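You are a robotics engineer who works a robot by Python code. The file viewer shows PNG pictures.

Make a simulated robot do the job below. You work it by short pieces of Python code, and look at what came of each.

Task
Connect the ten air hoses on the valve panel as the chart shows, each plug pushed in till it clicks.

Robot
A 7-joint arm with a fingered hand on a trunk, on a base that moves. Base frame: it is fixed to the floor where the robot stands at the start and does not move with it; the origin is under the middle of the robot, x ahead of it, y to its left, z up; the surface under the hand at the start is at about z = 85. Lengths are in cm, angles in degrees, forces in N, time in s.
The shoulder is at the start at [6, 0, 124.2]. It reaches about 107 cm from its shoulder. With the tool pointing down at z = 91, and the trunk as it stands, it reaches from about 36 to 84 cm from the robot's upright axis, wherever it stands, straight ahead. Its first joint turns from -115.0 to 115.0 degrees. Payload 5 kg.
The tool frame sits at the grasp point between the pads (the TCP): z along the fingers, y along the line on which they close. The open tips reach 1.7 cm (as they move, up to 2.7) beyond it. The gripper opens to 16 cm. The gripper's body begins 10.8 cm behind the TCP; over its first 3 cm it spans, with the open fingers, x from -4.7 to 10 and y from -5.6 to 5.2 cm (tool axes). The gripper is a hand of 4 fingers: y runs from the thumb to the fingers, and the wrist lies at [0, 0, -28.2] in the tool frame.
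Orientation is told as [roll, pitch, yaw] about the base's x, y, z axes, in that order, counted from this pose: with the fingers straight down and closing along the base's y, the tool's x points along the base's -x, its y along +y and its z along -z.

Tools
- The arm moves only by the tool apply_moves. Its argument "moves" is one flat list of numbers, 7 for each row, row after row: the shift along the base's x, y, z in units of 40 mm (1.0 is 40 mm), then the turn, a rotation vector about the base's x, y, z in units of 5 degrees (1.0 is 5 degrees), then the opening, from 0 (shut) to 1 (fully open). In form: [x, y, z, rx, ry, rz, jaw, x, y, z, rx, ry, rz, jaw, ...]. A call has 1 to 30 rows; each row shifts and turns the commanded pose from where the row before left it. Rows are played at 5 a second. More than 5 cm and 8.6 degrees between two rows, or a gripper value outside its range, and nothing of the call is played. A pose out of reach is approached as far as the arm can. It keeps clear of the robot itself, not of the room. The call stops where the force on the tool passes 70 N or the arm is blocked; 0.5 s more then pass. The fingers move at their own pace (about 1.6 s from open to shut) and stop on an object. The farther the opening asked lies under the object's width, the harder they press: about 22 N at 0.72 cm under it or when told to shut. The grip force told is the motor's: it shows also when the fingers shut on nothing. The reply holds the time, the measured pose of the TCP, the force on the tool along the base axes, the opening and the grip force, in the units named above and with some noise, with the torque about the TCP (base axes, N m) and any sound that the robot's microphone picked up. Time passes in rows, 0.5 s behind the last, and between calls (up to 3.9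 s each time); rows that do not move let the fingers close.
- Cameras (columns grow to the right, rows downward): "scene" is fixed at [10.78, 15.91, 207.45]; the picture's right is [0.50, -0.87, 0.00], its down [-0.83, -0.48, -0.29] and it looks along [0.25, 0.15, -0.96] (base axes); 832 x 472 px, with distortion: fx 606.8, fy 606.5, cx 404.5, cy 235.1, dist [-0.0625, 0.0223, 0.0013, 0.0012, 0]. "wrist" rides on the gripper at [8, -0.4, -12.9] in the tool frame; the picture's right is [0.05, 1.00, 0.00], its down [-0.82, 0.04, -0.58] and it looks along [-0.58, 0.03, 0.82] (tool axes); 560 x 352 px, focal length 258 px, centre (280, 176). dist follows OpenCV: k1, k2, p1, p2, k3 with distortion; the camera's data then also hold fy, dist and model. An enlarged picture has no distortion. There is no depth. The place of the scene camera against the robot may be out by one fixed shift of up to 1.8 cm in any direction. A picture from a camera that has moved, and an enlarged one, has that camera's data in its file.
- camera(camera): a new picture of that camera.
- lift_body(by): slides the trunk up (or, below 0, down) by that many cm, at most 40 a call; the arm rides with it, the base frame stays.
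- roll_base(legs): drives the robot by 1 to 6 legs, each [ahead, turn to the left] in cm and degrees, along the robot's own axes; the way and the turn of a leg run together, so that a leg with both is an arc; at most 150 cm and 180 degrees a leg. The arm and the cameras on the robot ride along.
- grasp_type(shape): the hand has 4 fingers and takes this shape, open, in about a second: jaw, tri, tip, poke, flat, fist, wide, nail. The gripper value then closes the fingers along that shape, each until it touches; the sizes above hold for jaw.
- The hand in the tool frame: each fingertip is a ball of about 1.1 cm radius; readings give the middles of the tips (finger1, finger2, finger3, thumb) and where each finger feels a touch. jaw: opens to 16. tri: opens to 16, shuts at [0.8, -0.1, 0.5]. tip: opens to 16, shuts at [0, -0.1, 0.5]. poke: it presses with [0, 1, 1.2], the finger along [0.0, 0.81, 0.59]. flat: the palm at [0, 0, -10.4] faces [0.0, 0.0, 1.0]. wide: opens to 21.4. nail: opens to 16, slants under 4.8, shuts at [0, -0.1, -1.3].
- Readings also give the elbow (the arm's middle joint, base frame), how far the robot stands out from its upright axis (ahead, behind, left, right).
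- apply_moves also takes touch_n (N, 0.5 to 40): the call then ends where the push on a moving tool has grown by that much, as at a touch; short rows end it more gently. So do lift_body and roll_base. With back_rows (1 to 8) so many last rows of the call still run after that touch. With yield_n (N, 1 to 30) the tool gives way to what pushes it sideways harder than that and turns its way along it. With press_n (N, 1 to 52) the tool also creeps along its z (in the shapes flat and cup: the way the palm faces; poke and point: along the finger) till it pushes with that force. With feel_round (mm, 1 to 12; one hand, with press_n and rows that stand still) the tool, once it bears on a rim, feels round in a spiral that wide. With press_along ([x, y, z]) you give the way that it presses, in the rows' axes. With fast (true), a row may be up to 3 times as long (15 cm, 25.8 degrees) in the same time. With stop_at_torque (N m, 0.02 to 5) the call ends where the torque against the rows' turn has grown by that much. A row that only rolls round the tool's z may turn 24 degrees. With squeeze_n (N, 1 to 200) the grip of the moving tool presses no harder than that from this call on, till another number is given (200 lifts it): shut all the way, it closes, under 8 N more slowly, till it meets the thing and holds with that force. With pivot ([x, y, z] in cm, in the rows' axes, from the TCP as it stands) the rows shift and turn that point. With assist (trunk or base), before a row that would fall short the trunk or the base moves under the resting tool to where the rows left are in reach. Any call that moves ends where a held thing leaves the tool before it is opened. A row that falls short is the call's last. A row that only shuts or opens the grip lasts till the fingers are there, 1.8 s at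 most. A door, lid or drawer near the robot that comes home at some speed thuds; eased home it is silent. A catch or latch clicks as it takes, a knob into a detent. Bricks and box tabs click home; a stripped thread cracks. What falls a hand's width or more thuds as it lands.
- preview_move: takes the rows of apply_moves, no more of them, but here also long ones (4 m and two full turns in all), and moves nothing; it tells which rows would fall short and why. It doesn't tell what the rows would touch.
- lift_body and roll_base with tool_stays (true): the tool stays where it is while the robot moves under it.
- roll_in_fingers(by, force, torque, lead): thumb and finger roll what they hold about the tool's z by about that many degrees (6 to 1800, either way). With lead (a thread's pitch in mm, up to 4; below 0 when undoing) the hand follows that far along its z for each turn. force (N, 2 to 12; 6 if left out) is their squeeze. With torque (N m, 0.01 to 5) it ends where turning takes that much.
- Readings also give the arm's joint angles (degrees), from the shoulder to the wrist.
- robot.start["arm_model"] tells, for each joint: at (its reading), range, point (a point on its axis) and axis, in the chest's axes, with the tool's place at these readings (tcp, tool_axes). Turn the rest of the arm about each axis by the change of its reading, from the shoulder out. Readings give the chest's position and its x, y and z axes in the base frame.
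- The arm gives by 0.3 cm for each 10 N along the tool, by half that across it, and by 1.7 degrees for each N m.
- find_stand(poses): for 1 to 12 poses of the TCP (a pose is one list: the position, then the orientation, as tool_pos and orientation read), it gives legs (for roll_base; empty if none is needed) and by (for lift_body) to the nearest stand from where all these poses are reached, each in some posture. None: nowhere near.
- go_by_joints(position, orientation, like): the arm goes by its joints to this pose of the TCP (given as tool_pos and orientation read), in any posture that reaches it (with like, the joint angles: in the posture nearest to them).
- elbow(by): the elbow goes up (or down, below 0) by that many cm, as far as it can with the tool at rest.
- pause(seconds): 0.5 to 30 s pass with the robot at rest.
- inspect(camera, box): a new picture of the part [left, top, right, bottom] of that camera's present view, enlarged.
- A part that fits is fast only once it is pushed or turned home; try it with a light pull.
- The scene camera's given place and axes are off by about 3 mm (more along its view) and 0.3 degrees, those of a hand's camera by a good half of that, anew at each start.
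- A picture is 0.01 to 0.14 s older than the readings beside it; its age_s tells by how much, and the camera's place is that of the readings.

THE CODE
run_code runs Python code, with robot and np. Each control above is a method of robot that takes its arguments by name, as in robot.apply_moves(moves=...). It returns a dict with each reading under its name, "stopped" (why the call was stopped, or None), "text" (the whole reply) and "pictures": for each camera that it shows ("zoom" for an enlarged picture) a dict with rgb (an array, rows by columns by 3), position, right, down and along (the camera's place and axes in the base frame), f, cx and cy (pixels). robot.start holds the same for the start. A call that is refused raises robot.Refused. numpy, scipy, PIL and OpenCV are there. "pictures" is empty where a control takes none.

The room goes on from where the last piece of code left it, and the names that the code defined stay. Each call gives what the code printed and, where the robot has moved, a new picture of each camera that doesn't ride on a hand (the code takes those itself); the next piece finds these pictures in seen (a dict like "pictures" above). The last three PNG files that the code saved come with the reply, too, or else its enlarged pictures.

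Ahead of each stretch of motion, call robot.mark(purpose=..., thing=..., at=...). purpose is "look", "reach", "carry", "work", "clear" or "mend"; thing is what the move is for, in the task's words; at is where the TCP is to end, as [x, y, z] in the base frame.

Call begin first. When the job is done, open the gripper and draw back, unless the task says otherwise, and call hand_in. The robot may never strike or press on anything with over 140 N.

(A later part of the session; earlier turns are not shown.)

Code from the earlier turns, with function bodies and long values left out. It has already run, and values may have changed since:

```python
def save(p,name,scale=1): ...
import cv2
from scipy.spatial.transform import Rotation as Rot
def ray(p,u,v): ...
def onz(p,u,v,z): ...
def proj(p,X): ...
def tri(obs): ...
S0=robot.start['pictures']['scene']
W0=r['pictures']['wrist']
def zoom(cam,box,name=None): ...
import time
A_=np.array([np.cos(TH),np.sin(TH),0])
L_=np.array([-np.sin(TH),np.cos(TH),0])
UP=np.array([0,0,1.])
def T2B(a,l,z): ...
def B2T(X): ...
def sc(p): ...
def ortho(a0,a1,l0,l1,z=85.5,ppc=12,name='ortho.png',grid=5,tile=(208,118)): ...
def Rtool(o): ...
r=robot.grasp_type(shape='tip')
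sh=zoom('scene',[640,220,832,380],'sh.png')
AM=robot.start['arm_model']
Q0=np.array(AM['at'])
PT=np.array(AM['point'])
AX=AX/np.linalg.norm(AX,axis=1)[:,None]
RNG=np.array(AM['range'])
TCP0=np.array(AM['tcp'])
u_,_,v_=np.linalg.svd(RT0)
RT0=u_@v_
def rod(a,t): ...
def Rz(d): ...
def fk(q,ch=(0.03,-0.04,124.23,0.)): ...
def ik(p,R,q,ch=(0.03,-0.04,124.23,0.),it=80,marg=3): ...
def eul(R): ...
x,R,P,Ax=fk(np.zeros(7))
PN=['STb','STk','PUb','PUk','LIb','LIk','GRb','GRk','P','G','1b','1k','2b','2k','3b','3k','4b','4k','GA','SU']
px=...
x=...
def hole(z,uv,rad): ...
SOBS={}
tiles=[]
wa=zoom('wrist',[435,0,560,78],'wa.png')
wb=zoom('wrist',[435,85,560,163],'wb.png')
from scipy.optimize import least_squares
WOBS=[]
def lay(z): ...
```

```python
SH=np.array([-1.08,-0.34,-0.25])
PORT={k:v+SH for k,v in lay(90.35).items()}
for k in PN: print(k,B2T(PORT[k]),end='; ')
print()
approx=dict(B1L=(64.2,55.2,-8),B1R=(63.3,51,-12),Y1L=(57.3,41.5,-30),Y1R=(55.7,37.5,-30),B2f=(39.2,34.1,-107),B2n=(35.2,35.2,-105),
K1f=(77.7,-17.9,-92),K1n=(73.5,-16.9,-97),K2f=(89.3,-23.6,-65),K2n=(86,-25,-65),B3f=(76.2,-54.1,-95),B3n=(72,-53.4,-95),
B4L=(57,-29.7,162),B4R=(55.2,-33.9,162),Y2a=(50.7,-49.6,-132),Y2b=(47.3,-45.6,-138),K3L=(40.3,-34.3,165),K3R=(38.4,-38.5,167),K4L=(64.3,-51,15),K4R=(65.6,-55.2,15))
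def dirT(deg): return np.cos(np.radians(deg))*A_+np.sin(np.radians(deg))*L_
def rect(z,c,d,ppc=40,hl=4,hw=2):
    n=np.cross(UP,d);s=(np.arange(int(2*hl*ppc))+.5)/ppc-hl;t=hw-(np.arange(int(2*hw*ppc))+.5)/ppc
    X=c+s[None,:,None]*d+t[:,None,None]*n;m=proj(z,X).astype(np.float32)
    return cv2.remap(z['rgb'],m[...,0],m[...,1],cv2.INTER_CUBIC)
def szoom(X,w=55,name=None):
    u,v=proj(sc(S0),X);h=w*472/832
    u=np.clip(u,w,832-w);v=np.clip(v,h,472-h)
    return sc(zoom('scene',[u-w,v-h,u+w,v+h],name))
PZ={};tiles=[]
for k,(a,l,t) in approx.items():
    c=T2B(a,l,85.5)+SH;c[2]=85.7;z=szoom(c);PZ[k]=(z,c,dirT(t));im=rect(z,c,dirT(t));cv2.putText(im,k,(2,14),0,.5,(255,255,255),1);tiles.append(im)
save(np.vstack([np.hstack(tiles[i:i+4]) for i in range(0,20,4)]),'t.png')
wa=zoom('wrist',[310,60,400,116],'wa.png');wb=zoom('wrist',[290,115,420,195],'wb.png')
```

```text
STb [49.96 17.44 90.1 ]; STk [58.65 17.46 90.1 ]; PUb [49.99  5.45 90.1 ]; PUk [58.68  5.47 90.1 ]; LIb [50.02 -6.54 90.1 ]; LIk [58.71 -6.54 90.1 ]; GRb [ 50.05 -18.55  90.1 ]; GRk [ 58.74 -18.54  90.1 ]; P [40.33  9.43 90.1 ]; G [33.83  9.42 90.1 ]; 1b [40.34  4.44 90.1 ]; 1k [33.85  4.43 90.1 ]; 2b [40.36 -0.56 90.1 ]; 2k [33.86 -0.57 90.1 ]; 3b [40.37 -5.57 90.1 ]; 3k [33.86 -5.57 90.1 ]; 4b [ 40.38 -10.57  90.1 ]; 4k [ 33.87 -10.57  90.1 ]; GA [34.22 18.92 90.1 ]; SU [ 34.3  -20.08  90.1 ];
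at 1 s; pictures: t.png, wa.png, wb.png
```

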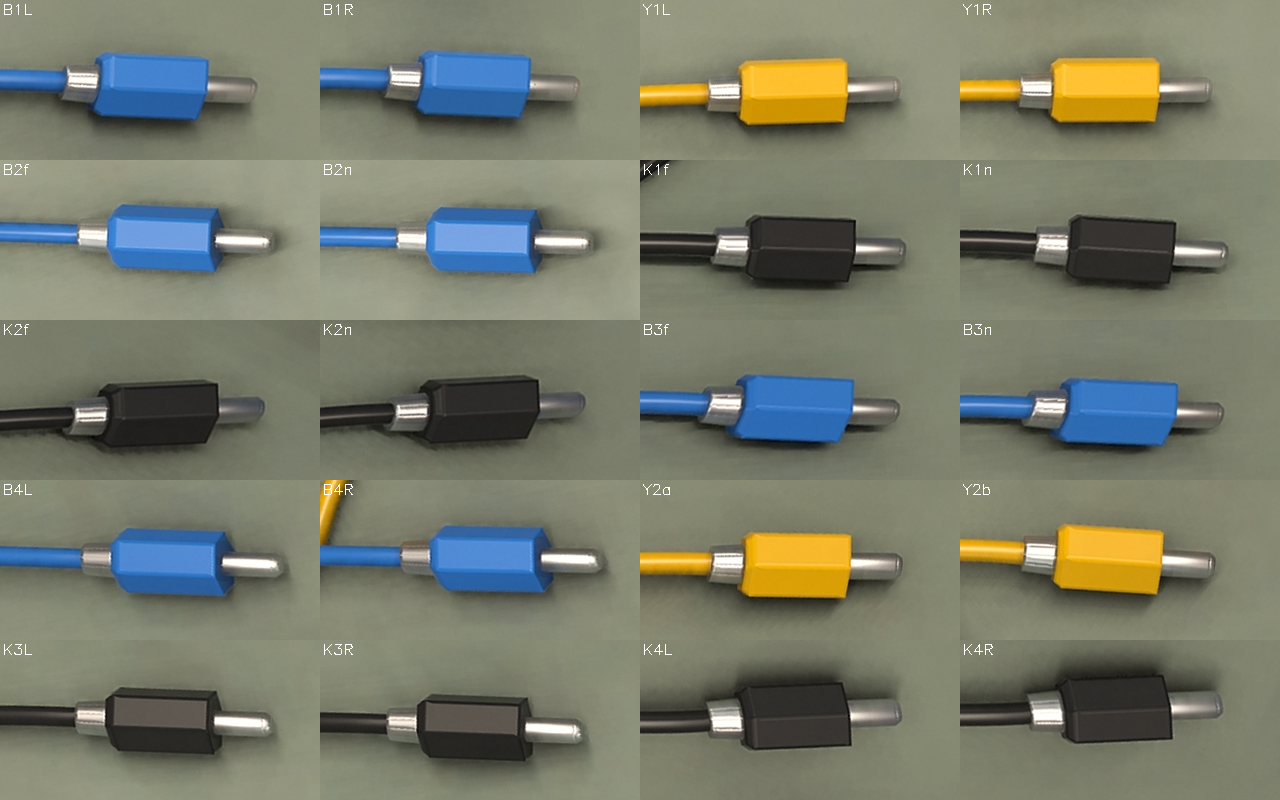

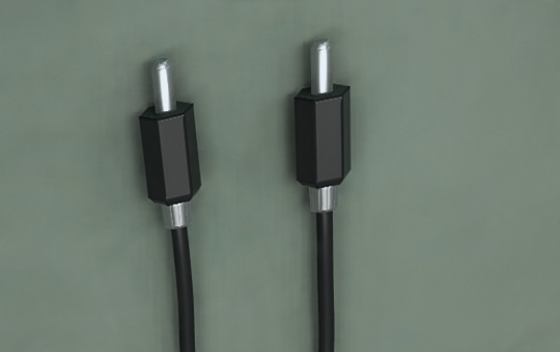

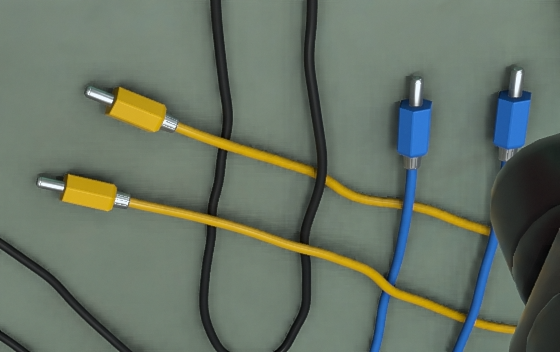

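```python
from scipy.spatial import ConvexHull
from scipy.ndimage import map_coordinates, gaussian_filter
def ring(x,r,n,ph=0): t=np.arange(n)*2*np.pi/n+ph;return np.c_[np.full(n,x),r*np.cos(t),r*np.sin(t)]
MOD=[np.r_[ring(1.3,.808,6),ring(-1.1,.808,6),ring(-1.32,.62,6)],
     np.r_[ring(1.3,.305,24),ring(2.48,.305,24),ring(2.62,.19,24)],
     np.r_[ring(-1.32,.47,24),ring(-2.1,.39,24)]]
def frame(d,up=UP):
    d=d/np.linalg.norm(d);y=np.cross(up,d);y/=np.linalg.norm(y);return np.c_[d,y,np.cross(d,y)]
def sil(p,c,R,step=4,parts=(0,1,2)):
    UV=[proj(p,c+m@R.T) for m in MOD];H=[ConvexHull(u) for u in UV];P=[];N=[];I=[]
    for i in parts:
        vs=H[i].vertices
        for a,b in zip(vs,np.roll(vs,-1)):
            e=UV[i][b]-UV[i][a];L=np.linalg.norm(e);n=np.array([e[1],-e[0]])/L
            m=int(L/step+0.6)
            for t in (np.arange(m)+.5)/max(m,1):
                u=UV[i][a]+t*e
                if any((H[j].equations[:,:2]@u+H[j].equations[:,2]).max()<1.5 for j in range(3) if j!=i):continue
                P.append(MOD[i][a]+t*(MOD[i][b]-MOD[i][a]));N.append(n);I.append(i)
    return np.array(P),np.array(N),np.array(I)
def prep(p):
    if '_lab' not in p:
        l=cv2.cvtColor(p['rgb'],cv2.COLOR_RGB2LAB).astype(float);l[...,1:]*=2;p['_lab']=gaussian_filter(l,(.8,.8,0))
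    return p['_lab']
def fitplug(views,c,R,sig=(1,1,1,.3,.3,.3),ranges=(.45,.3,.2,.12,.08,.06),mask=None,c0=None,R0=None,wt=(1,1.5,.5)):
    """sig: prior widths: shift along plug x,y,z (cm), turn about plug x,y,z (rad)"""
    c=np.array(c,float);R=R.copy();c0=c.copy() if c0 is None else c0;R0=R.copy() if R0 is None else R0;sig=np.array(sig,float)
    for rg in ranges:
      for rep in range(2):
        data=[]
        for p in views:
            ppc=p['f']/((c-p['position'])@p['along']);P,N,I=sil(p,c,R,step=max(2,.1*ppc));uv=proj(p,c+P@R.T)
            ok=(uv[:,0]>3)&(uv[:,0]<p['rgb'].shape[1]-3)&(uv[:,1]>3)&(uv[:,1]<p['rgb'].shape[0]-3)
            if mask is not None: ok&=mask(p,c+P@R.T,I)
            P,N,I,uv=P[ok],N[ok],I[ok],uv[ok]
            s=np.arange(-int(rg*ppc)-2,int(rg*ppc)+2.1,.5);q=uv[:,None]+s[None,:,None]*N[:,None];lab=prep(p)
            val=np.stack([map_coordinates(lab[...,k],[q[...,1],q[...,0]],order=1,mode='nearest') for k in range(3)],-1)
            g=np.linalg.norm(val[:,2:]-val[:,:-2],axis=-1);sm=s[1:-1]
            j=(np.sqrt(g)*np.exp(-.5*(sm/(rg*ppc+1))**2)).argmax(1);gm=g[np.arange(len(j)),j]
            data.append((p,P,N,uv+sm[j][:,None]*N,np.clip(gm/8,0,1)*np.array(wt)[I],ppc))
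        def res(x):
            cc=c+R@x[:3];RR=R@Rot.from_rotvec(x[3:]).as_matrix();o=[]
            for p,P,N,T,w,ppc in data:
                e=((proj(p,cc+P@RR.T)-T)*N).sum(1)/ppc/(rg*.3)
                o.append(w*np.sign(e)*np.sqrt(np.log1p(e*e)))
            o.append(np.r_[R0.T@(cc-c0),Rot.from_matrix(R0.T@RR).as_rotvec()]/sig)
            return np.concatenate(o)
        x=least_squares(res,np.zeros(6),x_scale=sig.clip(1e-3,.3),max_nfev=15).x
        c=c+R@x[:3];R=R@Rot.from_rotvec(x[3:]).as_matrix()
    e=np.concatenate([np.abs(((proj(p,c+P@R.T)-T)*N).sum(1))/ppc*(w>.3)+(w<=.3) for p,P,N,T,w,ppc in data])
    return c,R,float((e<.03).mean())
def over(p,c,R,half=4,size=320):
    ppc=p['f']/((c-p['position'])@p['along']);u,v=proj(p,c);k=size/(2*half*ppc)
    M=np.array([[k,0,size/2-k*u],[0,k,size/2-k*v]]);im=cv2.warpAffine(p['rgb'],M,(size,size),flags=cv2.INTER_CUBIC)
    P,N,I=sil(p,c,R,step=max(1,.12*ppc))
    for q in proj(p,c+P@R.T): cv2.circle(im,tuple(np.round((M@np.r_[q,1])*16).astype(int)),12,(255,0,0),-1,cv2.LINE_AA,4)
    return im
def head(d): return np.degrees(np.arctan2(d@L_,d@A_))
def sheet(tiles,name,n=5):
    tiles=list(tiles)
    while len(tiles)>n and len(tiles)%n: tiles.append(np.zeros_like(tiles[0]))
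    save(np.vstack([np.hstack(tiles[i:i+n]) for i in range(0,len(tiles),n)]),name)
PL={};tiles=[]
for k,(z,c,d) in PZ.items():
    c,R,q=fitplug([z],c,frame(d),sig=(1,1,1e-3,1e-3,1e-3,.3));PL[k]=(c,R);print(k,B2T(c),round(head(R[:,0]),1),round(q,2));tiles.append(over(z,c,R,3.2,256))
sheet(tiles,'t.png')
tiles=[]
for k,w in [('K3L',wa),('K3R',wa),('Y2a',wb),('Y2b',wb),('B4R',wb)]:
    c,R,q=fitplug([PZ[k][0],w],*PL[k],sig=(1,1,1,1e-3,1e-3,.3));print(k,B2T(c),q);tiles.append(over(w,c,R,3.2,256))
sheet(tiles,'t2.png')
```

```text
B1L [62.82 55.36 85.7 ] -10.4 0.82
B1R [61.95 51.22 85.7 ] -14.6 0.91
Y1L [55.87 41.63 85.7 ] -28.4 0.85
Y1R [54.11 37.76 85.7 ] -29.7 0.87
B2f [38.11 34.26 85.7 ] -112.6 0.5
B2n [34.07 35.4  85.7 ] -109.6 0.53
K1f [ 76.37 -17.61  85.7 ] -93.5 0.68
K1n [ 72.1  -16.57  85.7 ] -103.4 0.63
K2f [ 87.85 -23.38  85.7 ] -62.5 0.74
K2n [ 84.65 -24.76  85.7 ] -62.1 0.77
B3f [ 74.92 -53.53  85.7 ] -97.4 0.91
B3n [ 70.63 -52.93  85.7 ] -97.4 0.9
B4L [ 55.65 -29.3   85.7 ] 160.0 0.95
B4R [ 53.85 -33.58  85.7 ] 160.9 0.97
Y2a [ 49.61 -49.12  85.7 ] -132.6 0.92
Y2b [ 46.45 -45.13  85.7 ] -141.6 0.98
K3L [ 39.14 -33.99  85.7 ] 162.9 0.96
K3R [ 37.49 -38.08  85.7 ] 164.9 0.95
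K4L [ 62.99 -50.69  85.7 ] 17.3 0.85
K4R [ 64.27 -54.71  85.7 ] 17.4 0.88
K3L [ 39.14 -33.95  85.85] 0.8907563025210085
K3R [ 37.49 -38.03  85.84] 0.8523206751054853
Y2a [ 49.51 -48.94  86.03] 0.8983050847457628
Y2b [ 46.37 -44.96  86.06] 0.8626609442060086
B4R [ 53.81 -33.52  85.87] 0.85
at 1 s; pictures: t.png, t2.png
```

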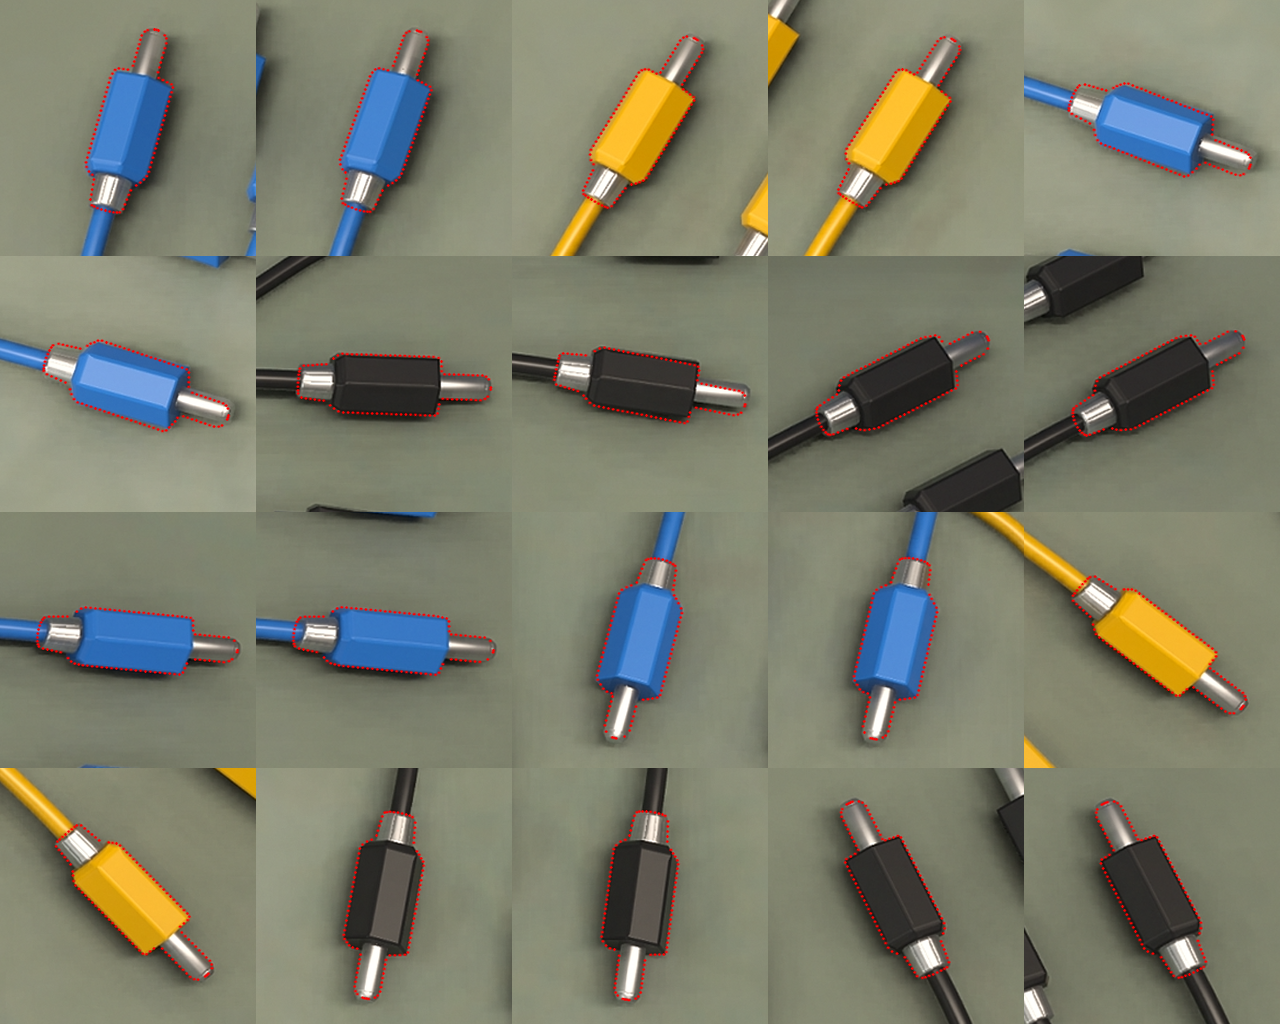

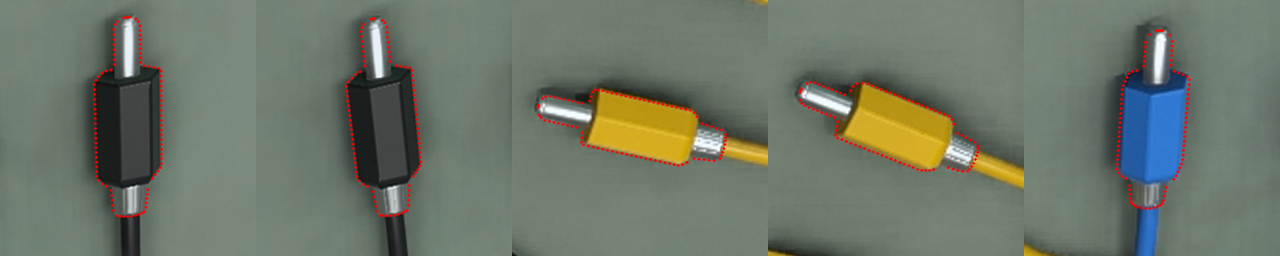

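```python
ZT=85.0
def graspR(d,beta=50,rho=6):
    d=np.array([d[0],d[1],0]);d/=np.linalg.norm(d);b=np.radians(beta)
    z=np.sin(b)*d-np.cos(b)*UP;x=np.cos(b)*d+np.sin(b)*UP;R=np.c_[x,np.cross(z,x),z]
    R1=rod(d,np.radians(rho))@R
    return R1 if R1[2,1]*rho>=0 else rod(d,-np.radians(rho))@R
def insR(hdeg,al=40):
    h=dirT(hdeg);a=np.radians(al);z=-np.cos(a)*UP-np.sin(a)*h;x=-np.sin(a)*UP+np.cos(a)*h
    return np.c_[x,np.cross(z,x),z]
rng=np.random.default_rng(0)
def sols(p,R,ch,n=10):
    out=[]
    az=-np.degrees(np.arctan2(p[1]-ch[1],p[0]-ch[0]))+ch[3]
    for i in range(n):
        q=np.array([az+rng.uniform(-30,30),rng.uniform(10,60),rng.uniform(-30,30),rng.uniform(40,110),rng.uniform(-150,150),rng.uniform(30,140)*rng.choice([-1,1]),rng.uniform(-160,160)])
        q,e=ik(p,R,q,ch,it=50)
        if e<.05 and fk(q,ch)[2][3,2]>105: out.append(q)
    return out
t0=time.time()
for H in (124.2,137.5):
    ch=(0,0,H,0);print('trunk',H)
    for k,(c,Rp) in PL.items():
        R=graspR(Rp[:,0]);s=sols(c,R,ch,8);w=c-28.2*R[:,2]
        s.sort(key=lambda q:abs(q[2]))
        print(k,B2T(w).round(),round(np.linalg.norm(w-[6,0,H])),len(s),[q.round().astype(int).tolist() for q in s[:2]])
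print(time.time()-t0)
```

```text
trunk 124.2
B1L [ 42.  61. 104.] 77 7 [[-91, 88, 1, 35, 138, -71, 31], [-87, 89, 13, 35, 127, -75, 34]]
B1R [ 42.  59. 104.] 74 5 [[-84, 83, 16, 48, 123, -76, 44], [-107, 88, -41, 48, -27, 56, 168]]
Y1L [ 38.  54. 104.] 69 4 [[-95, 72, -5, 70, -74, 69, -163], [-85, 73, 11, 70, -94, 80, -162]]
Y1R [ 36.  50. 104.] 65 3 [[-97, 69, -9, 80, -71, 64, -157], [-101, 70, -15, 80, 149, -60, 54]]
B2f [ 48.  53. 104.] 74 4 [[-75, 82, 20, 50, -70, 126, -141], [-109, 99, -70, 50, -2, 145, 169]]
B2n [ 43.  55. 104.] 72 1 [[-98, 80, -19, 56, -130, -118, 106]]
K1f [ 80.   4. 104.] 78 6 [[-37, 91, -1, 29, 161, -97, 53], [-37, 91, -1, 29, 161, -97, 53]]
K1n [ 79.   4. 104.] 77 6 [[-35, 89, 8, 34, 161, -106, 66], [-29, 90, 25, 34, 147, -112, 72]]
K2f [ 80.  -3. 104.] 77 8 [[-27, 90, 13, 32, -94, 68, 169], [-38, 91, -23, 32, 161, -58, 15]]
K2n [ 76.  -5. 104.] 74 6 [[-21, 82, 20, 50, 110, -67, 37], [-46, 86, -38, 50, -31, 43, 168]]
B3f [ 80. -32. 104.] 83 0 []
B3n [ 75. -32. 104.] 78 0 []
B4L [ 75. -38. 104.] 81 0 []
B4R [ 74. -42. 104.] 82 0 []
Y2a [ 66. -35. 104.] 71 7 [[-7, 76, -6, 61, 161, -84, 63], [-25, 84, -43, 61, -160, -75, 39]]
Y2b [ 65. -33. 104.] 70 7 [[-3, 74, 3, 66, 161, -92, 76], [1, 74, 9, 66, 157, -95, 79]]
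K3L [ 59. -42. 104.] 70 7 [[-1, 74, -10, 66, -148, -108, 103], [-4, 75, -15, 66, -143, -108, 100]]
K3R [ 58. -46. 104.] 71 5 [[4, 75, -7, 63, -44, 109, -149], [20, 78, 23, 63, -74, 118, -139]]
K4L [ 42. -55. 104.] 67 6 [[16, 71, -12, 74, 73, 62, -68], [32, 71, 14, 74, -102, -45, 145]]
K4R [ 43. -59. 104.] 71 6 [[17, 76, -15, 62, 69, 66, -61], [35, 77, 19, 62, 39, 46, -46]]
trunk 137.5
B1L [ 42.  61. 104.] 81 0 []
B1R [ 42.  59. 104.] 79 0 []
Y1L [ 38.  54. 104.] 74 7 [[-91, 91, 0, 52, -81, 72, -161], [-97, 92, -12, 52, 151, -66, 53]]
Y1R [ 36.  50. 104.] 70 3 [[-88, 87, 5, 64, 130, -72, 68], [-95, 87, -7, 64, 141, -64, 61]]
B2f [ 48.  53. 104.] 79 0 []
B2n [ 43.  55. 104.] 77 4 [[-84, 101, 14, 31, -64, 124, -143], [-72, 111, 69, 31, 161, -144, 147]]
K1f [ 80.   4. 104.] 82 0 []
K1n [ 79.   4. 104.] 81 0 []
K2f [ 80.  -3. 104.] 82 0 []
K2n [ 76.  -5. 104.] 79 0 []
B3f [ 80. -32. 104.] 87 0 []
B3n [ 75. -32. 104.] 83 0 []
B4L [ 75. -38. 104.] 86 0 []
B4R [ 74. -42. 104.] 86 0 []
Y2a [ 66. -35. 104.] 76 7 [[-5, 96, -4, 40, 161, -87, 64], [-6, 97, -6, 40, -67, 86, -167]]
Y2b [ 65. -33. 104.] 75 5 [[-2, 93, 5, 47, 159, -92, 76], [-7, 93, -5, 47, -64, 88, -160]]
K3L [ 59. -42. 104.] 75 8 [[6, 93, 3, 47, -49, 109, -140], [2, 94, -6, 47, -149, -108, 105]]
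K3R [ 58. -46. 104.] 76 6 [[13, 96, 13, 42, -65, 114, -143], [-1, 97, -22, 42, -136, -110, 97]]
K4L [ 42. -55. 104.] 72 8 [[21, 89, -5, 58, -78, -57, 142], [13, 91, -20, 57, -61, -66, 146]]
K4R [ 43. -59. 104.] 76 5 [[24, 96, -1, 41, -92, -57, 155], [24, 96, -1, 41, -91, -57, 155]]
11.35288667678833
at 1 s; pictures: none, as the robot has not moved
```

```python
ch=(0,0,124.2,0)
for k in ['GA','G','P','2k','2b','4k','SU','STb','LIb','GRb','STk','GRk']:
    row=[]
    for hd in range(-180,180,30):
        R=insR(hd);p=PORT[k]+1.6*UP;s=sols(p,R,ch,8)
        s=[q for q in s if abs(q[2])<45]
        row.append('%d:%s'%(hd,'-' if not s else ''.join(sorted(set('+' if q[5]>0 else 'm' for q in s)))+'(%d)'%abs(s[0][5])))
    print(k,' '.join(row))
zoom('scene',[300,340,620,472],'za.png')
for z in (30,100,112): print(z,[B2T(onz(sc(S0),u,v,z)).round() for u,v in [(410,385),(440,376),(345,450),(500,400)]])
```

```text
GA -180:- -150:- -120:- -90:- -60:+m(39) -30:+m(56) 0:+m(72) 30:+(81) 60:+(80) 90:+m(91) 120:+(49) 150:+m(39)
G -180:- -150:- -120:- -90:- -60:+m(46) -30:+m(75) 0:+m(71) 30:+(73) 60:+m(71) 90:+m(51) 120:+(36) 150:-
P -180:- -150:- -120:- -90:+m(55) -60:+(54) -30:+m(74) 0:+(84) 30:+(88) 60:+m(74) 90:+m(87) 120:+m(47) 150:-
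2k -180:- -150:- -120:- -90:+m(47) -60:+(52) -30:+m(68) 0:+m(70) 30:+m(74) 60:+m(66) 90:+m(64) 120:- 150:-
2b -180:- -150:- -120:- -90:m(61) -60:+m(58) -30:+m(79) 0:+m(80) 30:+(83) 60:+m(75) 90:+m(58) 120:+m(53) 150:-
4k -180:- -150:- -120:+m(19) -90:+(56) -60:+m(71) -30:+m(75) 0:+m(70) 30:+m(61) 60:+m(49) 90:+m(22) 120:- 150:-
SU -180:- -150:- -120:+m(62) -90:+m(85) -60:+m(89) -30:+m(79) 0:+m(72) 30:+m(72) 60:+(41) 90:- 120:- 150:-
STb -180:+m(43) -150:+m(45) -120:+m(55) -90:+m(59) -60:+m(62) -30:+m(87) 0:+m(99) 30:+m(103) 60:+m(95) 90:+m(72) 120:+m(79) 150:+m(59)
LIb -180:- -150:+m(67) -120:+m(18) -90:+m(81) -60:+m(73) -30:+m(90) 0:+m(95) 30:+(100) 60:+m(82) 90:+m(79) 120:+m(39) 150:+m(47)
GRb -180:+m(51) -150:+m(57) -120:+m(39) -90:+m(72) -60:+m(98) -30:+m(98) 0:+m(97) 30:+m(90) 60:+m(58) 90:+(73) 120:+m(39) 150:+m(44)
STk -180:+m(45) -150:+m(44) -120:+m(39) -90:+m(77) -60:+m(76) -30:+m(103) 0:+(124) 30:+m(127) 60:+(109) 90:+m(79) 120:+(46) 150:+m(18)
GRk -180:+(34) -150:+m(35) -120:+m(60) -90:+m(84) -60:+m(100) -30:+m(120) 0:+m(118) 30:+m(107) 60:+m(93) 90:+m(55) 120:+m(37) 150:+m(30)
30 [array([26.,  6., 30.]), array([28., -2., 30.]), array([ 9., 25., 30.]), array([ 21., -19.,  30.])]
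100 [array([ 22.,   7., 100.]), array([ 24.,   2., 100.]), array([ 12.,  18., 100.]), array([ 19.,  -8., 100.])]
112 [array([ 22.,   7., 112.]), array([ 23.,   3., 112.]), array([ 12.,  17., 112.]), array([ 19.,  -6., 112.])]
at 1 s; pictures: za.png
```

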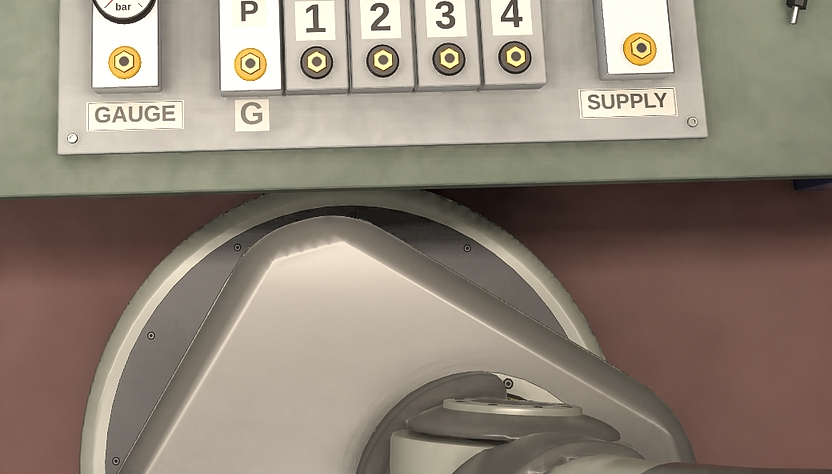

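```python
def onplane(p,u,v,X0,n):
    o,d=ray(p,u,v);return o+d*((X0-o)@n)/(d@n)
tp=np.array(r['tool_pos']);R=Rtool(r['orientation']);s_=sc(sh)
for nm,(u,v),x in [('f1 dip',(427,270),4.2),('f1 pip',(515,287),4.3),('f1 base',(650,300),3),('f3 dip',(476,162),-1.8),('f3 pip',(561,176),-1.7),('f3 base',(695,185),-3),('f1 tip',(385,245),3),('f3tip',(430,140),-3),('f2pip',(555,215),0),('f2dip',(490,218),0)]:
    X=onplane(s_,u,v,tp+R[:,0]*x,R[:,0]);print(nm,R.T@(X-tp))
for nm,(u,v) in dict(c1=(728,457),c2=(755,430),c3=(779,443),st=(795,375)).items():
    X=onplane(s_,u,v,tp,R[:,1]);print(nm,R.T@(X-tp))
za=zoom('scene',[720,300,832,420],'za.png')
wa=zoom('wrist',[400,0,520,75],'wa.png')
zb=szoom(T2B(40,-19,88),55,'zb.png')
```

```text
f1 dip [ 4.2  10.49 -3.83]
f1 pip [ 4.3   7.94 -7.26]
f1 base [ 3.    3.68 -9.92]
f3 dip [-1.8  10.47 -4.05]
f3 pip [-1.7   7.89 -7.1 ]
f3 base [-3.    3.61 -9.74]
f1 tip [ 3.   11.8  -1.14]
f3tip [-3.   11.92 -1.33]
f2pip [ 0.    7.33 -6.71]
f2dip [-0.    8.52 -3.04]
c1 [  8.81   0.   -12.69]
c2 [  7.66   0.   -13.81]
c3 [  8.41   0.   -15.63]
st [  5.28   0.   -15.08]
at 1 s; pictures: za.png, wa.png, zb.png
```

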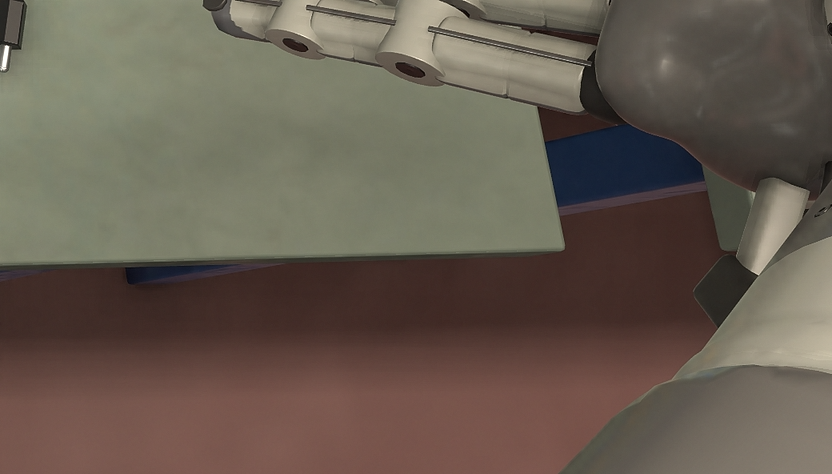

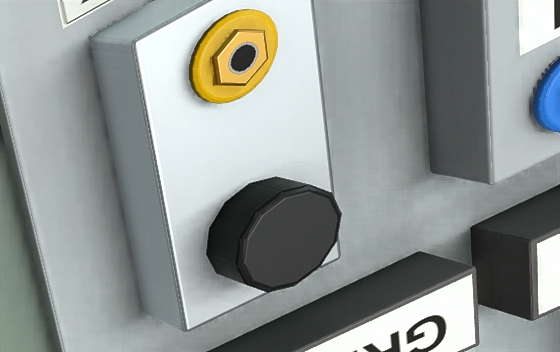

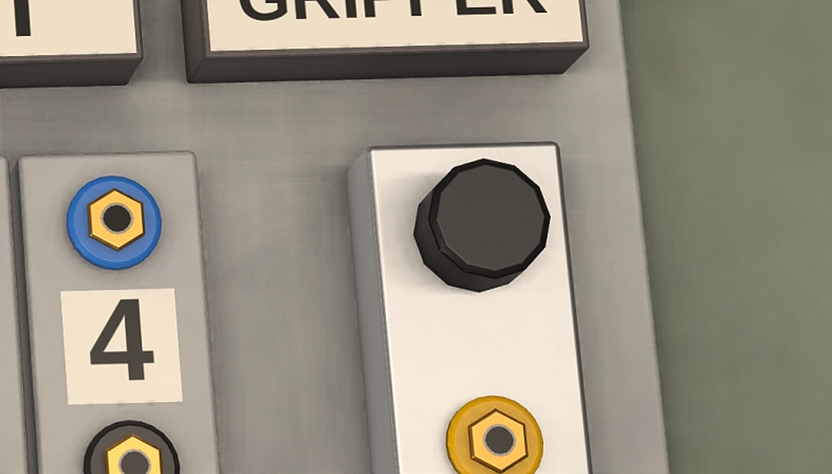

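```python
for nm,a,b in [('sup fr',(189,330),(557,143)),('sup fl',(339,260),(370,147)),('knob',(287,235),(490,216)),('label',(475,266),(203,55)),('v4',(492,183),(196,153)),('label foot',(420,251),(187,82))]:
    X,e=tri([(wa,*a),(zb,*b)]);print(nm,B2T(X),e)
BOX=[(28.0,67.0,-25.6,24.5,85.8),(31.8,42.4,-13.1,12,89.4),(32.3,42.4,-22.7,-17.5,89.4),(32.3,42.4,16.3,21.5,89.4),(37.6,42.6,16.3,21.5,91.3),(38.4,41.8,-21.8,-18.4,91.8)]
for l in (17.45,5.45,-6.55,-18.55):
    BOX+=[(45,48,l-5.3,l+5.3,89.4),(48.4,60.4,l-1.9,l+1.9,89.4),(60.4,64.8,l-.9,l+.9,88.4)]
def handpts(w=1.6):
    """balls (x,y,z,r) of the hand in the tool frame"""
    P=[]
    def seg(a,b,r0,r1,n=4):
        for t in np.linspace(0,1,n): P.append([*(np.array(a)*(1-t)+np.array(b)*t),r0*(1-t)+r1*t])
    for x in (3,-3):
        seg((x,12.25,-1.35),(x,10.5,-3.9),1.1,1.3);seg((x,10.5,-3.9),(x,7.9,-7.2),1.3,1.45);seg((x,7.9,-7.2),(x,2.8,-11),1.45,1.45,5)
    y=w/2+1.1
    for s in (1,-1):
        seg((0,s*y,.7),(0,s*(y*.8+2),-2.2),1.1,1.3);seg((0,s*(y*.8+2),-2.2),(0,s*(y*.45+3.6),-6),1.3,1.45);seg((0,s*(y*.45+3.6),-6),(0,s*3,-11),1.45,1.6,5)
    for x in (-2.7,0,2.7):
        for y in (-2.8,0,2.8): P.append([x,y,-12.8,2.4])
    seg((0,0,-16),(0,0,-28),5,5);P.append([8.6,-.4,-13.8,2.0]);seg((4,0,-15),(8,0,-14.5),1,1,3)
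    return np.array(P)
DONE={}
def clear(p,R,w=1.6,skip=(),plugs=(),tips=True,hose=1.5,table=True):
    H=handpts(w);X=p+H[:,:3]@R.T;T=np.c_[X@A_,X@L_,X[:,2]];rr=H[:,3];out=[]
    if table:
        d=T[:,2]-rr-ZT
        if not tips: d=d+10*((H[:,0]==0)&(H[:,2]>-1))
        i=d.argmin();out.append((d[i],'table',i))
    for j,(a0,a1,l0,l1,z) in enumerate(BOX):
        d=np.linalg.norm(np.c_[np.maximum(0,np.maximum(a0-T[:,0],T[:,0]-a1)),np.maximum(0,np.maximum(l0-T[:,1],T[:,1]-l1)),np.maximum(0,T[:,2]-z)],axis=1)-rr
        i=d.argmin();out.append((d[i],'box%d'%j,i))
    for k,P in PORT.items():
        if k in skip: continue
        top=3.4+hose if k in DONE else 0
        d=np.hypot(np.maximum(0,np.linalg.norm(X[:,:2]-P[:2],axis=1)-.85),np.maximum(0,X[:,2]-P[2]-top))-rr
        i=d.argmin();out.append((d[i],k,i))
    for k,(c,Rp) in plugs:
        t=np.clip((X-c)@Rp[:,0],-1.6,2);d=np.linalg.norm(X-c-t[:,None]*Rp[:,0],axis=1)-.8-rr;i=d.argmin();out.append((d[i],k,i))
    d=np.linalg.norm(np.c_[np.maximum(0,72-T[:,0]),np.maximum(0,12-T[:,1]),np.maximum(0,T[:,2]-115)],axis=1)-rr;i=d.argmin();out.append((d[i],'chart',i))
    out.sort(key=lambda t:t[0]);return [(round(float(a),1),b,H[c,:3].round().astype(int).tolist()) for a,b,c in out[:3]]
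def graspR(d,beta=50,rho=6,case='A'):
    d=np.array([d[0],d[1],0]);d/=np.linalg.norm(d);b=np.radians(beta)
    z=np.sin(b)*d-np.cos(b)*UP;x=(np.cos(b)*d+np.sin(b)*UP)*(1 if case=='A' else -1);R=np.c_[x,np.cross(z,x),z]
    R1=rod(d,np.radians(rho))@R
    return R1 if R1[2,1]*rho>=0 else rod(d,-np.radians(rho))@R
for k,(c,Rp) in PL.items():
    o=[(j,v) for j,v in PL.items() if j!=k]
    for case,be,ro in (('A',50,6),('B',42,4)):
        R=graspR(Rp[:,0],be,ro,case);p=c.copy();p[2]=ZT+1.35;p=p-.7*R[:,2]
        print(k,case,clear(p,R,2.6,plugs=o,tips=False))
```

```text
sup fr [ 42.27 -22.55  89.35] [array([0.1, 0.3]), array([0.2, 0.1])]
sup fl [ 42.35 -17.61  89.21] [array([ 0.2, -1. ]), array([ 0.7, -1.3])]
knob [ 39.88 -20.09  91.25] [array([-0.1,  2.9]), array([-0.6,  2.9])]
label [ 44.98 -13.38  88.93] [array([-0. ,  0.8]), array([0. , 0.8])]
v4 [ 42.26 -12.94  89.21] [array([0.1, 0.3]), array([0.2, 0.1])]
label foot [ 44.94 -13.4   86.14] [array([ 0.1, -0.2]), array([ 0.4, -0.4])]
B1L A [(0.1, 'B1R', [0, 3, 0]), (0.6, 'table', [-3, 12, -1]), (0.9, 'Y1L', [-3, 12, -1])]
B1L B [(-0.3, 'B1R', [0, -3, 0]), (0.6, 'table', [3, 12, -1]), (5.1, 'chart', [-3, 12, -1])]
B1R A [(-0.4, 'B1L', [0, -3, 0]), (-0.2, 'Y1L', [-3, 12, -2]), (0.6, 'table', [-3, 12, -1])]
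B1R B [(0.1, 'B1L', [0, 3, 0]), (0.6, 'table', [3, 12, -1]), (5.1, 'chart', [-3, 12, -1])]
Y1L A [(0.1, 'Y1R', [0, 3, 0]), (0.6, 'table', [-3, 12, -1]), (5.2, 'B1R', [0, -4, -2])]
Y1L B [(-0.2, 'Y1R', [0, -3, 0]), (0.6, 'table', [3, 12, -1]), (1.4, 'B1L', [3, 12, -1])]
Y1R A [(-0.4, 'Y1L', [0, -3, 0]), (0.6, 'table', [-3, 12, -1]), (3.3, 'box0', [-3, 12, -1])]
Y1R B [(0.1, 'Y1L', [0, 2, 1]), (0.6, 'table', [3, 12, -1]), (1.9, 'B1R', [3, 12, -1])]
B2f A [(0.1, 'B2n', [0, 2, 1]), (0.6, 'table', [-3, 12, -1]), (7.0, 'Y1R', [0, -5, -6])]
B2f B [(-0.2, 'B2n', [0, -3, 0]), (0.6, 'table', [3, 12, -1]), (3.2, 'Y1R', [3, 10, -4])]
B2n A [(-0.4, 'B2f', [0, -3, 0]), (0.6, 'table', [-3, 12, -1]), (9.0, 'box0', [0, -2, 1])]
B2n B [(0.1, 'B2f', [0, 2, 1]), (0.6, 'table', [3, 12, -1]), (5.2, 'Y1R', [3, 12, -1])]
K1f A [(-0.2, 'box0', [-3, 12, -1]), (0.2, 'K1n', [0, 3, 0]), (0.6, 'table', [-3, 12, -1])]
K1f B [(-0.2, 'K1n', [0, -3, 0]), (0.6, 'table', [3, 12, -1]), (4.0, 'K2f', [-3, 12, -1])]
K1n A [(-0.5, 'box14', [-3, 10, -5]), (-0.4, 'K1f', [0, -3, -1]), (-0.2, 'box0', [-3, 12, -1])]
K1n B [(0.1, 'K1f', [0, 3, 0]), (0.6, 'table', [3, 12, -1]), (1.4, 'box0', [0, -3, -1])]
K2f A [(-0.5, 'K2n', [0, 2, 1]), (0.6, 'table', [-3, 12, -1]), (1.8, 'K1f', [-3, 9, -6])]
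K2f B [(-0.7, 'K2n', [0, -2, 1]), (0.6, 'table', [3, 12, -1]), (5.4, 'K1f', [0, -5, -6])]
K2n A [(-0.9, 'K2f', [0, -3, 0]), (0.6, 'table', [-3, 12, -1]), (2.6, 'K1f', [-3, 7, -8])]
K2n B [(-0.6, 'K2f', [0, 2, 1]), (0.6, 'table', [3, 12, -1]), (4.3, 'K1f', [0, -4, -5])]
B3f A [(0.2, 'B3n', [0, 3, 0]), (0.4, 'K4L', [-3, 12, -1]), (0.6, 'table', [-3, 12, -1])]
B3f B [(-0.2, 'B3n', [0, -3, 0]), (0.6, 'table', [3, 12, -1]), (4.2, 'K4R', [0, -3, -1])]
B3n A [(-0.3, 'B3f', [0, -3, -1]), (0.6, 'table', [-3, 12, -1]), (0.8, 'K4R', [0, 2, 1])]
B3n B [(0.2, 'B3f', [0, 3, 0]), (0.6, 'table', [3, 12, -1]), (0.7, 'K4R', [0, -2, 1])]
B4L A [(-1.1, 'box17', [-3, 12, -1]), (-0.2, 'box0', [-3, 12, -1]), (-0.2, 'B4R', [0, -3, -1])]
B4L B [(0.4, 'box0', [0, -3, 0]), (0.4, 'B4R', [0, 3, 0]), (0.6, 'table', [3, 12, -1])]
B4R A [(-0.2, 'box0', [-3, 12, -1]), (0.4, 'B4L', [0, 3, 0]), (0.6, 'table', [-3, 12, -1])]
B4R B [(0.1, 'B4L', [0, -3, 0]), (0.6, 'table', [3, 12, -1]), (1.3, 'Y2a', [3, 12, -1])]
Y2a A [(0.6, 'table', [-3, 12, -1]), (0.7, 'Y2b', [0, 3, 0]), (2.1, 'K3R', [-3, 12, -1])]
Y2a B [(0.1, 'K4R', [3, 12, -1]), (0.3, 'Y2b', [0, -3, -1]), (0.6, 'table', [3, 12, -1])]
Y2b A [(-0.2, 'K3L', [-3, 12, -1]), (-0.0, 'Y2a', [0, -3, -1]), (0.6, 'table', [-3, 12, -1])]
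Y2b B [(0.6, 'table', [3, 12, -1]), (0.7, 'Y2a', [0, 3, 0]), (2.8, 'K4L', [3, 12, -2])]
K3L A [(-1.1, 'box15', [-3, 12, -1]), (-0.3, 'K3R', [0, -3, -1]), (-0.2, 'box0', [-3, 12, -1])]
K3L B [(0.2, 'K3R', [0, 3, 0]), (0.6, 'table', [3, 12, -1]), (2.6, 'Y2b', [3, 10, -5])]
K3R A [(0.2, 'K3L', [0, 3, 0]), (0.6, 'table', [-3, 12, -1]), (0.7, 'box0', [-3, 12, -1])]
K3R B [(-0.1, 'K3L', [0, -3, 0]), (0.6, 'table', [3, 12, -1]), (3.3, 'Y2b', [3, 8, -7])]
K4L A [(0.1, 'K4R', [0, 3, 0]), (0.6, 'table', [-3, 12, -1]), (4.0, 'Y2a', [-3, -3, -13])]
K4L B [(-0.2, 'K4R', [0, -3, 0]), (0.6, 'table', [3, 12, -1]), (4.0, 'Y2a', [3, 8, -7])]
K4R A [(-0.4, 'K4L', [0, -3, 0]), (0.6, 'table', [-3, 12, -1]), (3.9, 'B3n', [0, 2, 1])]
K4R B [(0.1, 'K4L', [0, 2, 1]), (0.6, 'table', [3, 12, -1]), (3.9, 'B3n', [0, -2, 1])]
at 1 s; pictures: none, as the robot has not moved
```

```python
R0_=np.diag([-1,1,-1.])
def split(R):
    z=R[:,2];ax=np.cross(-UP,z);s=np.linalg.norm(ax);v=ax/max(s,1e-9)*np.arctan2(s,-z[2])
    M=Rot.from_rotvec(-v).as_matrix()@R@R0_.T;return v,np.degrees(np.arctan2(M[1,0],M[0,0]))
def join(v,psi): return Rot.from_rotvec(v).as_matrix()@Rz(psi)@R0_
ST={'r':r,'jaw':1.0}
def now():
    r=ST['r'];return np.array(r['tool_pos']),Rtool(r['orientation'])
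def chest():
    r=ST['r'];ax=np.array(r['chest axes']);return (*r['chest position'],np.degrees(np.arctan2(ax[0][1],ax[0][0])))
from scipy.interpolate import PchipInterpolator
def path(wps,start=None,jaw=None,v=4.2,w=7.5,ease=True,nmin=1):
    """wps: (pos,R,jaw[,winding]); a flowing path through them, as a list of poses"""
    p0,Rs=start if start is not None else now();v0,ps=split(Rs);K=[np.r_[p0,v0,ps,ST['jaw'] if jaw is None else jaw]]
    for wp in wps:
        vv,q=split(wp[1]);q=K[-1][6]+(q-K[-1][6]+180)%360-180+360*(wp[3] if len(wp)>3 else 0)
        K.append(np.r_[wp[0],vv,q,wp[2]])
    K=np.array(K);D=np.diff(K,axis=0)
    t=np.r_[0,np.cumsum(np.maximum(1e-3,np.maximum(np.linalg.norm(D[:,:3],axis=1)/v,np.hypot(np.degrees(np.linalg.norm(D[:,3:6],axis=1)),D[:,6])/w)))]
    F=PchipInterpolator(t,K);tt=np.linspace(0,t[-1],400);S=F(tt);Rr=[join(s[3:6],s[6]) for s in S]
    rr=Rot.from_matrix(np.array(Rr));da=np.degrees((rr[1:]*rr[:-1].inv()).magnitude())
    c=np.r_[0,np.cumsum(np.maximum(np.linalg.norm(np.diff(S[:,:3],axis=0),axis=1)/v,da/w)+1e-9)]
    n=max(nmin,int(np.ceil(c[-1]+(1 if ease and c[-1]>2 else 0))))
    st=np.ones(n)
    if ease and n>3: st[0]=st[-1]=.5
    u=np.cumsum(st)/st.sum()*c[-1];S=F(np.interp(u,c,tt))
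    return [(p0,Rs,K[0][7])]+[(s[:3],join(s[3:6],s[6]),float(np.clip(s[7],0,1))) for s in S]
def rows(P):
    o=[]
    for a,b in zip(P[:-1],P[1:]): o+=[*((b[0]-a[0])/4),*(np.degrees(Rot.from_matrix(b[1]@a[1].T).as_rotvec())/5),b[2]]
    return [float(x) for x in o]
def cost(q):
    m=(q-RNG.mean(1))/(RNG[:,1]-RNG[:,0])*2;return (m**8).sum()*3+(q[2]/100)**2
def track(P,q=None,ch=None):
    q=np.array(ST['r']['joint angles'] if q is None else q,float);ch=chest() if ch is None else ch;Q=[];E=[]
    for p,R,j in P[1:]:
        q,e=ik(p,R,q,ch,it=12,marg=1)
        x,Rr,Pj,Ax=fk(q,ch);J=np.r_[np.cross(Ax,x-Pj).T,20*Ax.T];nv=np.linalg.svd(J)[2][-1]
        s=min((-3,0,3),key=lambda s:cost(q+s*nv))
        if s: q,e=ik(p,R,q+s*nv,ch,it=6,marg=1)
        Q.append(q);E.append(e)
    Q=np.array(Q);return Q,max(E),np.minimum(Q-RNG[:,0],RNG[:,1]-Q).min(0)
def brief(r):
    print('t',r['time_s'],'T',B2T(r['tool_pos']),'o',r['orientation'],'F',r['force'],'M',r['wrist_torque'],'w',r['width'],'g',r['finger_force'],'q',np.round(r['joint angles']).astype(int),'stop:',r['stopped'])
    known=('time_s','tool_pos','orientation','force:','wrist_torque','width','finger_force','shape','fingertips','joint angles','elbow','trunk','robot x','stands out','chest')
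    for ln in r['text'].split('\n'):
        if not ln.startswith(known): print('   |',ln)
def run(P,**kw):
    m=rows(P);n=len(m)//7;k=int(np.ceil(n/30));sz=int(np.ceil(n/k))
    for i in range(0,n,sz):
        r=robot.apply_moves(moves=m[7*i:7*(i+sz)],**kw);ST['r']=r;ST['jaw']=m[7*min(i+sz,n)-1];brief(r)
        if r['stopped']: break
    return r
def pre(P):
    m=rows(P);n=len(m)//7
    if n>30:
        idx=np.unique(np.linspace(0,n,31).round().astype(int));m=rows([P[i] for i in idx])
    r=robot.preview_move(moves=m);return r
def gpose(c,d,case='A',be=50,ro=6,hgt=1.35,back=.25):
    R=graspR(d,be,ro,case);p=np.array(c,float)-back*d;p[2]=ZT+hgt;return p-.7*R[:,2],R
for case,be,ro in (('A',50,6),('B',42,4)):
    c,Rp=PL['Y1R'];p,R=gpose(c,Rp[:,0],case,be,ro)
    for wnd in (-1,0,1):
        P=path([(p+4*UP,R,.16,wnd)]);Q,e,mg=track(P);print(case,wnd,len(P),round(e,2),Q[-1].round(),mg.round())
        if wnd==0: print(pre(P))
```

```text
A -1 74 52.78 [ 85. -17. 146. 146. 163.  61. 171.] [ 1.  1.  1.  1.  1. 88.  1.]
A 0 27 23.81 [ 69. -17. 146. 126. -32.  25. 171.] [33.  1.  1.  1. 96. 90.  1.]
{'stopped': None, 'text': 'would fall short: row 9, 10, 11, 12, 13, 14, 15, 16, 17, 18, 19, 20, 21, 22, 23, 24, 25, 26 (row 9: joint 2, 4 at its end (1 is at the shoulder); short by 1.0 cm and 2.0 degrees; another posture of the arm reaches the last pose; with assist the robot looks for a place from which the rows are in reach)\nfingertips at the last pose, as now bent (base frame): [[27.0, 48.6, 95.2], [26.6, 51.5, 91.3], [23.1, 48.0, 90.7], [25.9, 69.7, 89.6]]', 'would fall short': 'row 9, 10, 11, 12, 13, 14, 15, 16, 17, 18, 19, 20, 21, 22, 23, 24, 25, 26 (row 9: joint 2, 4 at its end (1 is at the shoulder); short by 1.0 cm and 2.0 degrees; another posture of the arm reaches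 the last pose; with assist the robot looks for a place from which the rows are in reach)', 'fingertips at the last pose, as now bent (base frame)': [[27.0, 48.6, 95.2], [26.6, 51.5, 91.3], [23.1, 48.0, 90.7], [25.9, 69.7, 89.6]], 'pictures': {}}
A 1 28 23.31 [  65.  -17.  146.  133.  -77.   21. -138.] [31.  1.  1.  1. 86. 89.  8.]
B -1 51 21.86 [ 74. -17. 146. 133. 163.  -4. 171.] [31.  1.  1.  1.  1. 88.  1.]
B 0 24 21.9 [ 74. -17. 146. 134. -67.   1.  43.] [29.  1.  1.  1. 95. 90. 37.]
{'stopped': None, 'text': 'would fall short: row 9, 10, 11, 12, 13, 14, 20, 21, 22, 23 (row 9: joint 4 at its end (1 is at the shoulder); short by 2.1 cm and 1.0 degrees; another posture of the arm reaches the last pose; with assist the robot looks for a place from which the rows are in reach)\nfingertips at the last pose, as now bent (base frame): [[22.4, 72.5, 90.8], [26.1, 69.3, 91.0], [26.9, 72.4, 94.8], [26.4, 51.0, 89.9]]', 'would fall short': 'row 9, 10, 11, 12, 13, 14, 20, 21, 22, 23 (row 9: joint 4 at its end (1 is at the shoulder); short by 2.1 cm and 1.0 degrees; another posture of the arm reaches the last pose; with assist the robot looks for a place from which the rows are in reach)', 'fingertips at the last pose, as now bent (base frame)': [[22.4, 72.5, 90.8], [26.1, 69.3, 91.0], [26.9, 72.4, 94.8], [26.4, 51.0, 89.9]], 'pictures': {}}
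B 1 51 6.07 [-111.   65.  -40.   84. -163.  -46. -170.] [ 1.  1. 55.  1.  1. 88. -0.]
at 1 s; pictures: scene
```

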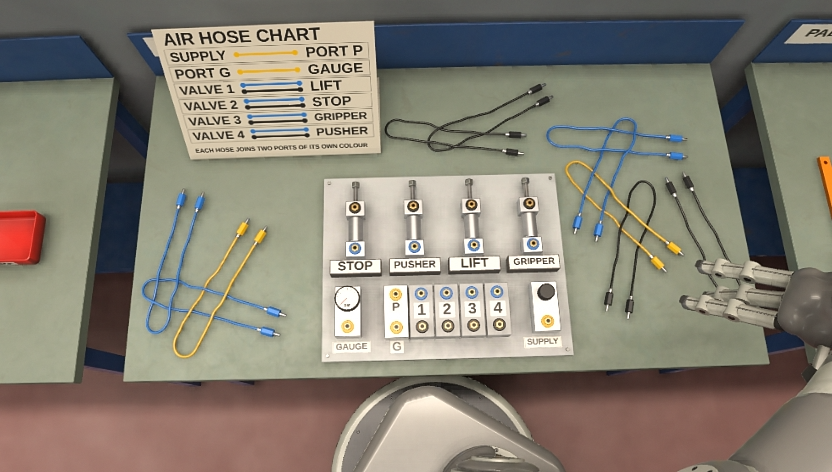

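```python
def pre(P):
    m=rows(P);n=len(m)//7
    if n>30:
        idx=np.unique(np.linspace(0,n,31).round().astype(int));m=rows([P[i] for i in idx])
    r=robot.preview_move(moves=m);return r['text'].split('\nfingertips')[0]
for k in ['B4L','B4R','Y2a','Y2b','K3L','K3R','K4L','B3n']:
  for case,be,ro in (('A',50,6),('B',45,5),('B',40,3)):
    c,Rp=PL[k];p,R=gpose(c,Rp[:,0],case,be,ro)
    for wnd in (-1,0,1):
        P=path([(p+5*UP,R,.16,wnd),(p,R,.16)])
        if len(P)>48: continue
        Q,e,mg=track(P)
        if e<8: print(k,case,be,wnd,len(P),round(e,2),Q[-1].round(),mg.round().min(),pre(P)[:150])
```

```text
B4L A 50 0 15 2.12 [  -3.   97.   12.   12.  -84.  160. -169.] 1.0 would fall short: row 11, 12 (row 11: joint 6, 7 at its end (1 is at the shoulder); short by 4.0 cm and 2.0 degrees; no clear posture reaches the last
B4L B 45 0 29 0.53 [ -8.  97.  -7.  12. -65. 154.  21.] 4.0 would fall short: row 27, 28 (row 27: joint 6 at its end (1 is at the shoulder); short by 1.1 cm and 0.0 degrees; the last pose is in reach with the t
B4L B 40 0 28 0.02 [ -7.  85.  -3.  33. -48. 127.  41.] 28.0 every row is in reach
B4R A 50 0 14 2.38 [  -0.   97.   14.   12.  -87.  158. -171.] 1.0 would fall short: row 9, 10, 11 (row 9: joint 6, 7 at its end (1 is at the shoulder); short by 0.5 cm and 1.0 degrees; no clear posture reaches the la
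B4R B 45 0 29 0.63 [ -5.  97.  -7.  12. -67. 152.  19.] 7.0 would fall short: row 27, 28 (row 27: joint 6 at its end (1 is at the shoulder); short by 2.1 cm and 0.0 degrees; the last pose is in reach with the t
B4R B 40 0 28 0.02 [ -5.  86.  -4.  31. -50. 128.  37.] 29.0 every row is in reach
Y2a A 50 -1 43 0.02 [-30.  88. -54.  61. -10.  77. 170.] 2.0 every row is in reach
Y2a A 50 0 18 0.02 [   1.   75.   10.   61.  -85.   93. -165.] 4.0 every row is in reach
Y2a B 45 0 20 0.02 [ -6.  67.  -3.  75. -70.  71.  33.] 28.0 every row is in reach
Y2a B 40 0 20 0.02 [ -4.  66.  -3.  76. -64.  67.  29.] 28.0 every row is in reach
Y2b A 50 -1 44 0.02 [-34.  89. -58.  66.  -4.  83. 170.] 2.0 every row is in reach
Y2b A 50 0 17 0.02 [   1.   73.   11.   66.  -83.   98. -159.] 10.0 every row is in reach
Y2b B 45 0 21 0.02 [ -7.  66.  -2.  79. -66.  75.  38.] 28.0 every row is in reach
Y2b B 40 0 21 0.02 [ -5.  64.  -2.  81. -61.  70.  35.] 28.0 every row is in reach
K3L A 50 0 13 0.02 [  14.   75.   17.   65.  -63.  115. -136.] 30.0 every row is in reach
K3L B 45 0 28 0.02 [  0.  68.  -3.  74. -42.  98.  53.] 28.0 every row is in reach
K3L B 40 0 28 0.02 [  1.  64.  -2.  79. -38.  89.  55.] 28.0 every row is in reach
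K3R A 50 0 13 0.02 [  16.   76.   16.   62.  -67.  117. -142.] 28.0 every row is in reach
K3R B 45 0 28 0.02 [  2.  69.  -4.  72. -45.  97.  49.] 28.0 every row is in reach
K3R B 40 0 28 0.02 [  5.  65.  -1.  77. -42.  90.  51.] 28.0 every row is in reach
K4L A 50 0 24 0.02 [ 25.  69.   2.  76.  64.  53. -64.] 29.0 every row is in reach
K4L B 45 -1 47 0.02 [ 11.  74. -23.  66.  63.  75. 130.] 28.0 every row is in reach
K4L B 45 0 15 0.02 [  54.   91.   65.   66.  -45.   48. -170.] 2.0 every row is in reach
K4L B 40 -1 47 0.02 [  6.  74. -30.  67.  65.  74. 132.] 28.0 every row is in reach
K4L B 40 0 15 0.02 [  53.   88.   62.   67.  -49.   47. -164.] 8.0 every row is in reach
B3n A 50 -1 38 0.02 [-17.  95. -36.  23. -37.  74. 160.] 11.0 every row is in reach
B3n A 50 0 22 3.92 [  -5.   81.   10.   48.  -96.   70. -171.] 1.0 would fall short: row 15, 16, 17, 18 (row 15: joint 7 at its end (1 is at the shoulder); short by 2.1 cm and 4.0 degrees; another posture of the arm r
B3n B 45 0 17 0.02 [ -9.  80.  -2.  48. -71.  58.   8.] 29.0 every row is in reach
B3n B 40 0 17 0.02 [ -7.  80.  -1.  44. -65.  60.  -2.] 29.0 every row is in reach
at 1 s; pictures: scene
```

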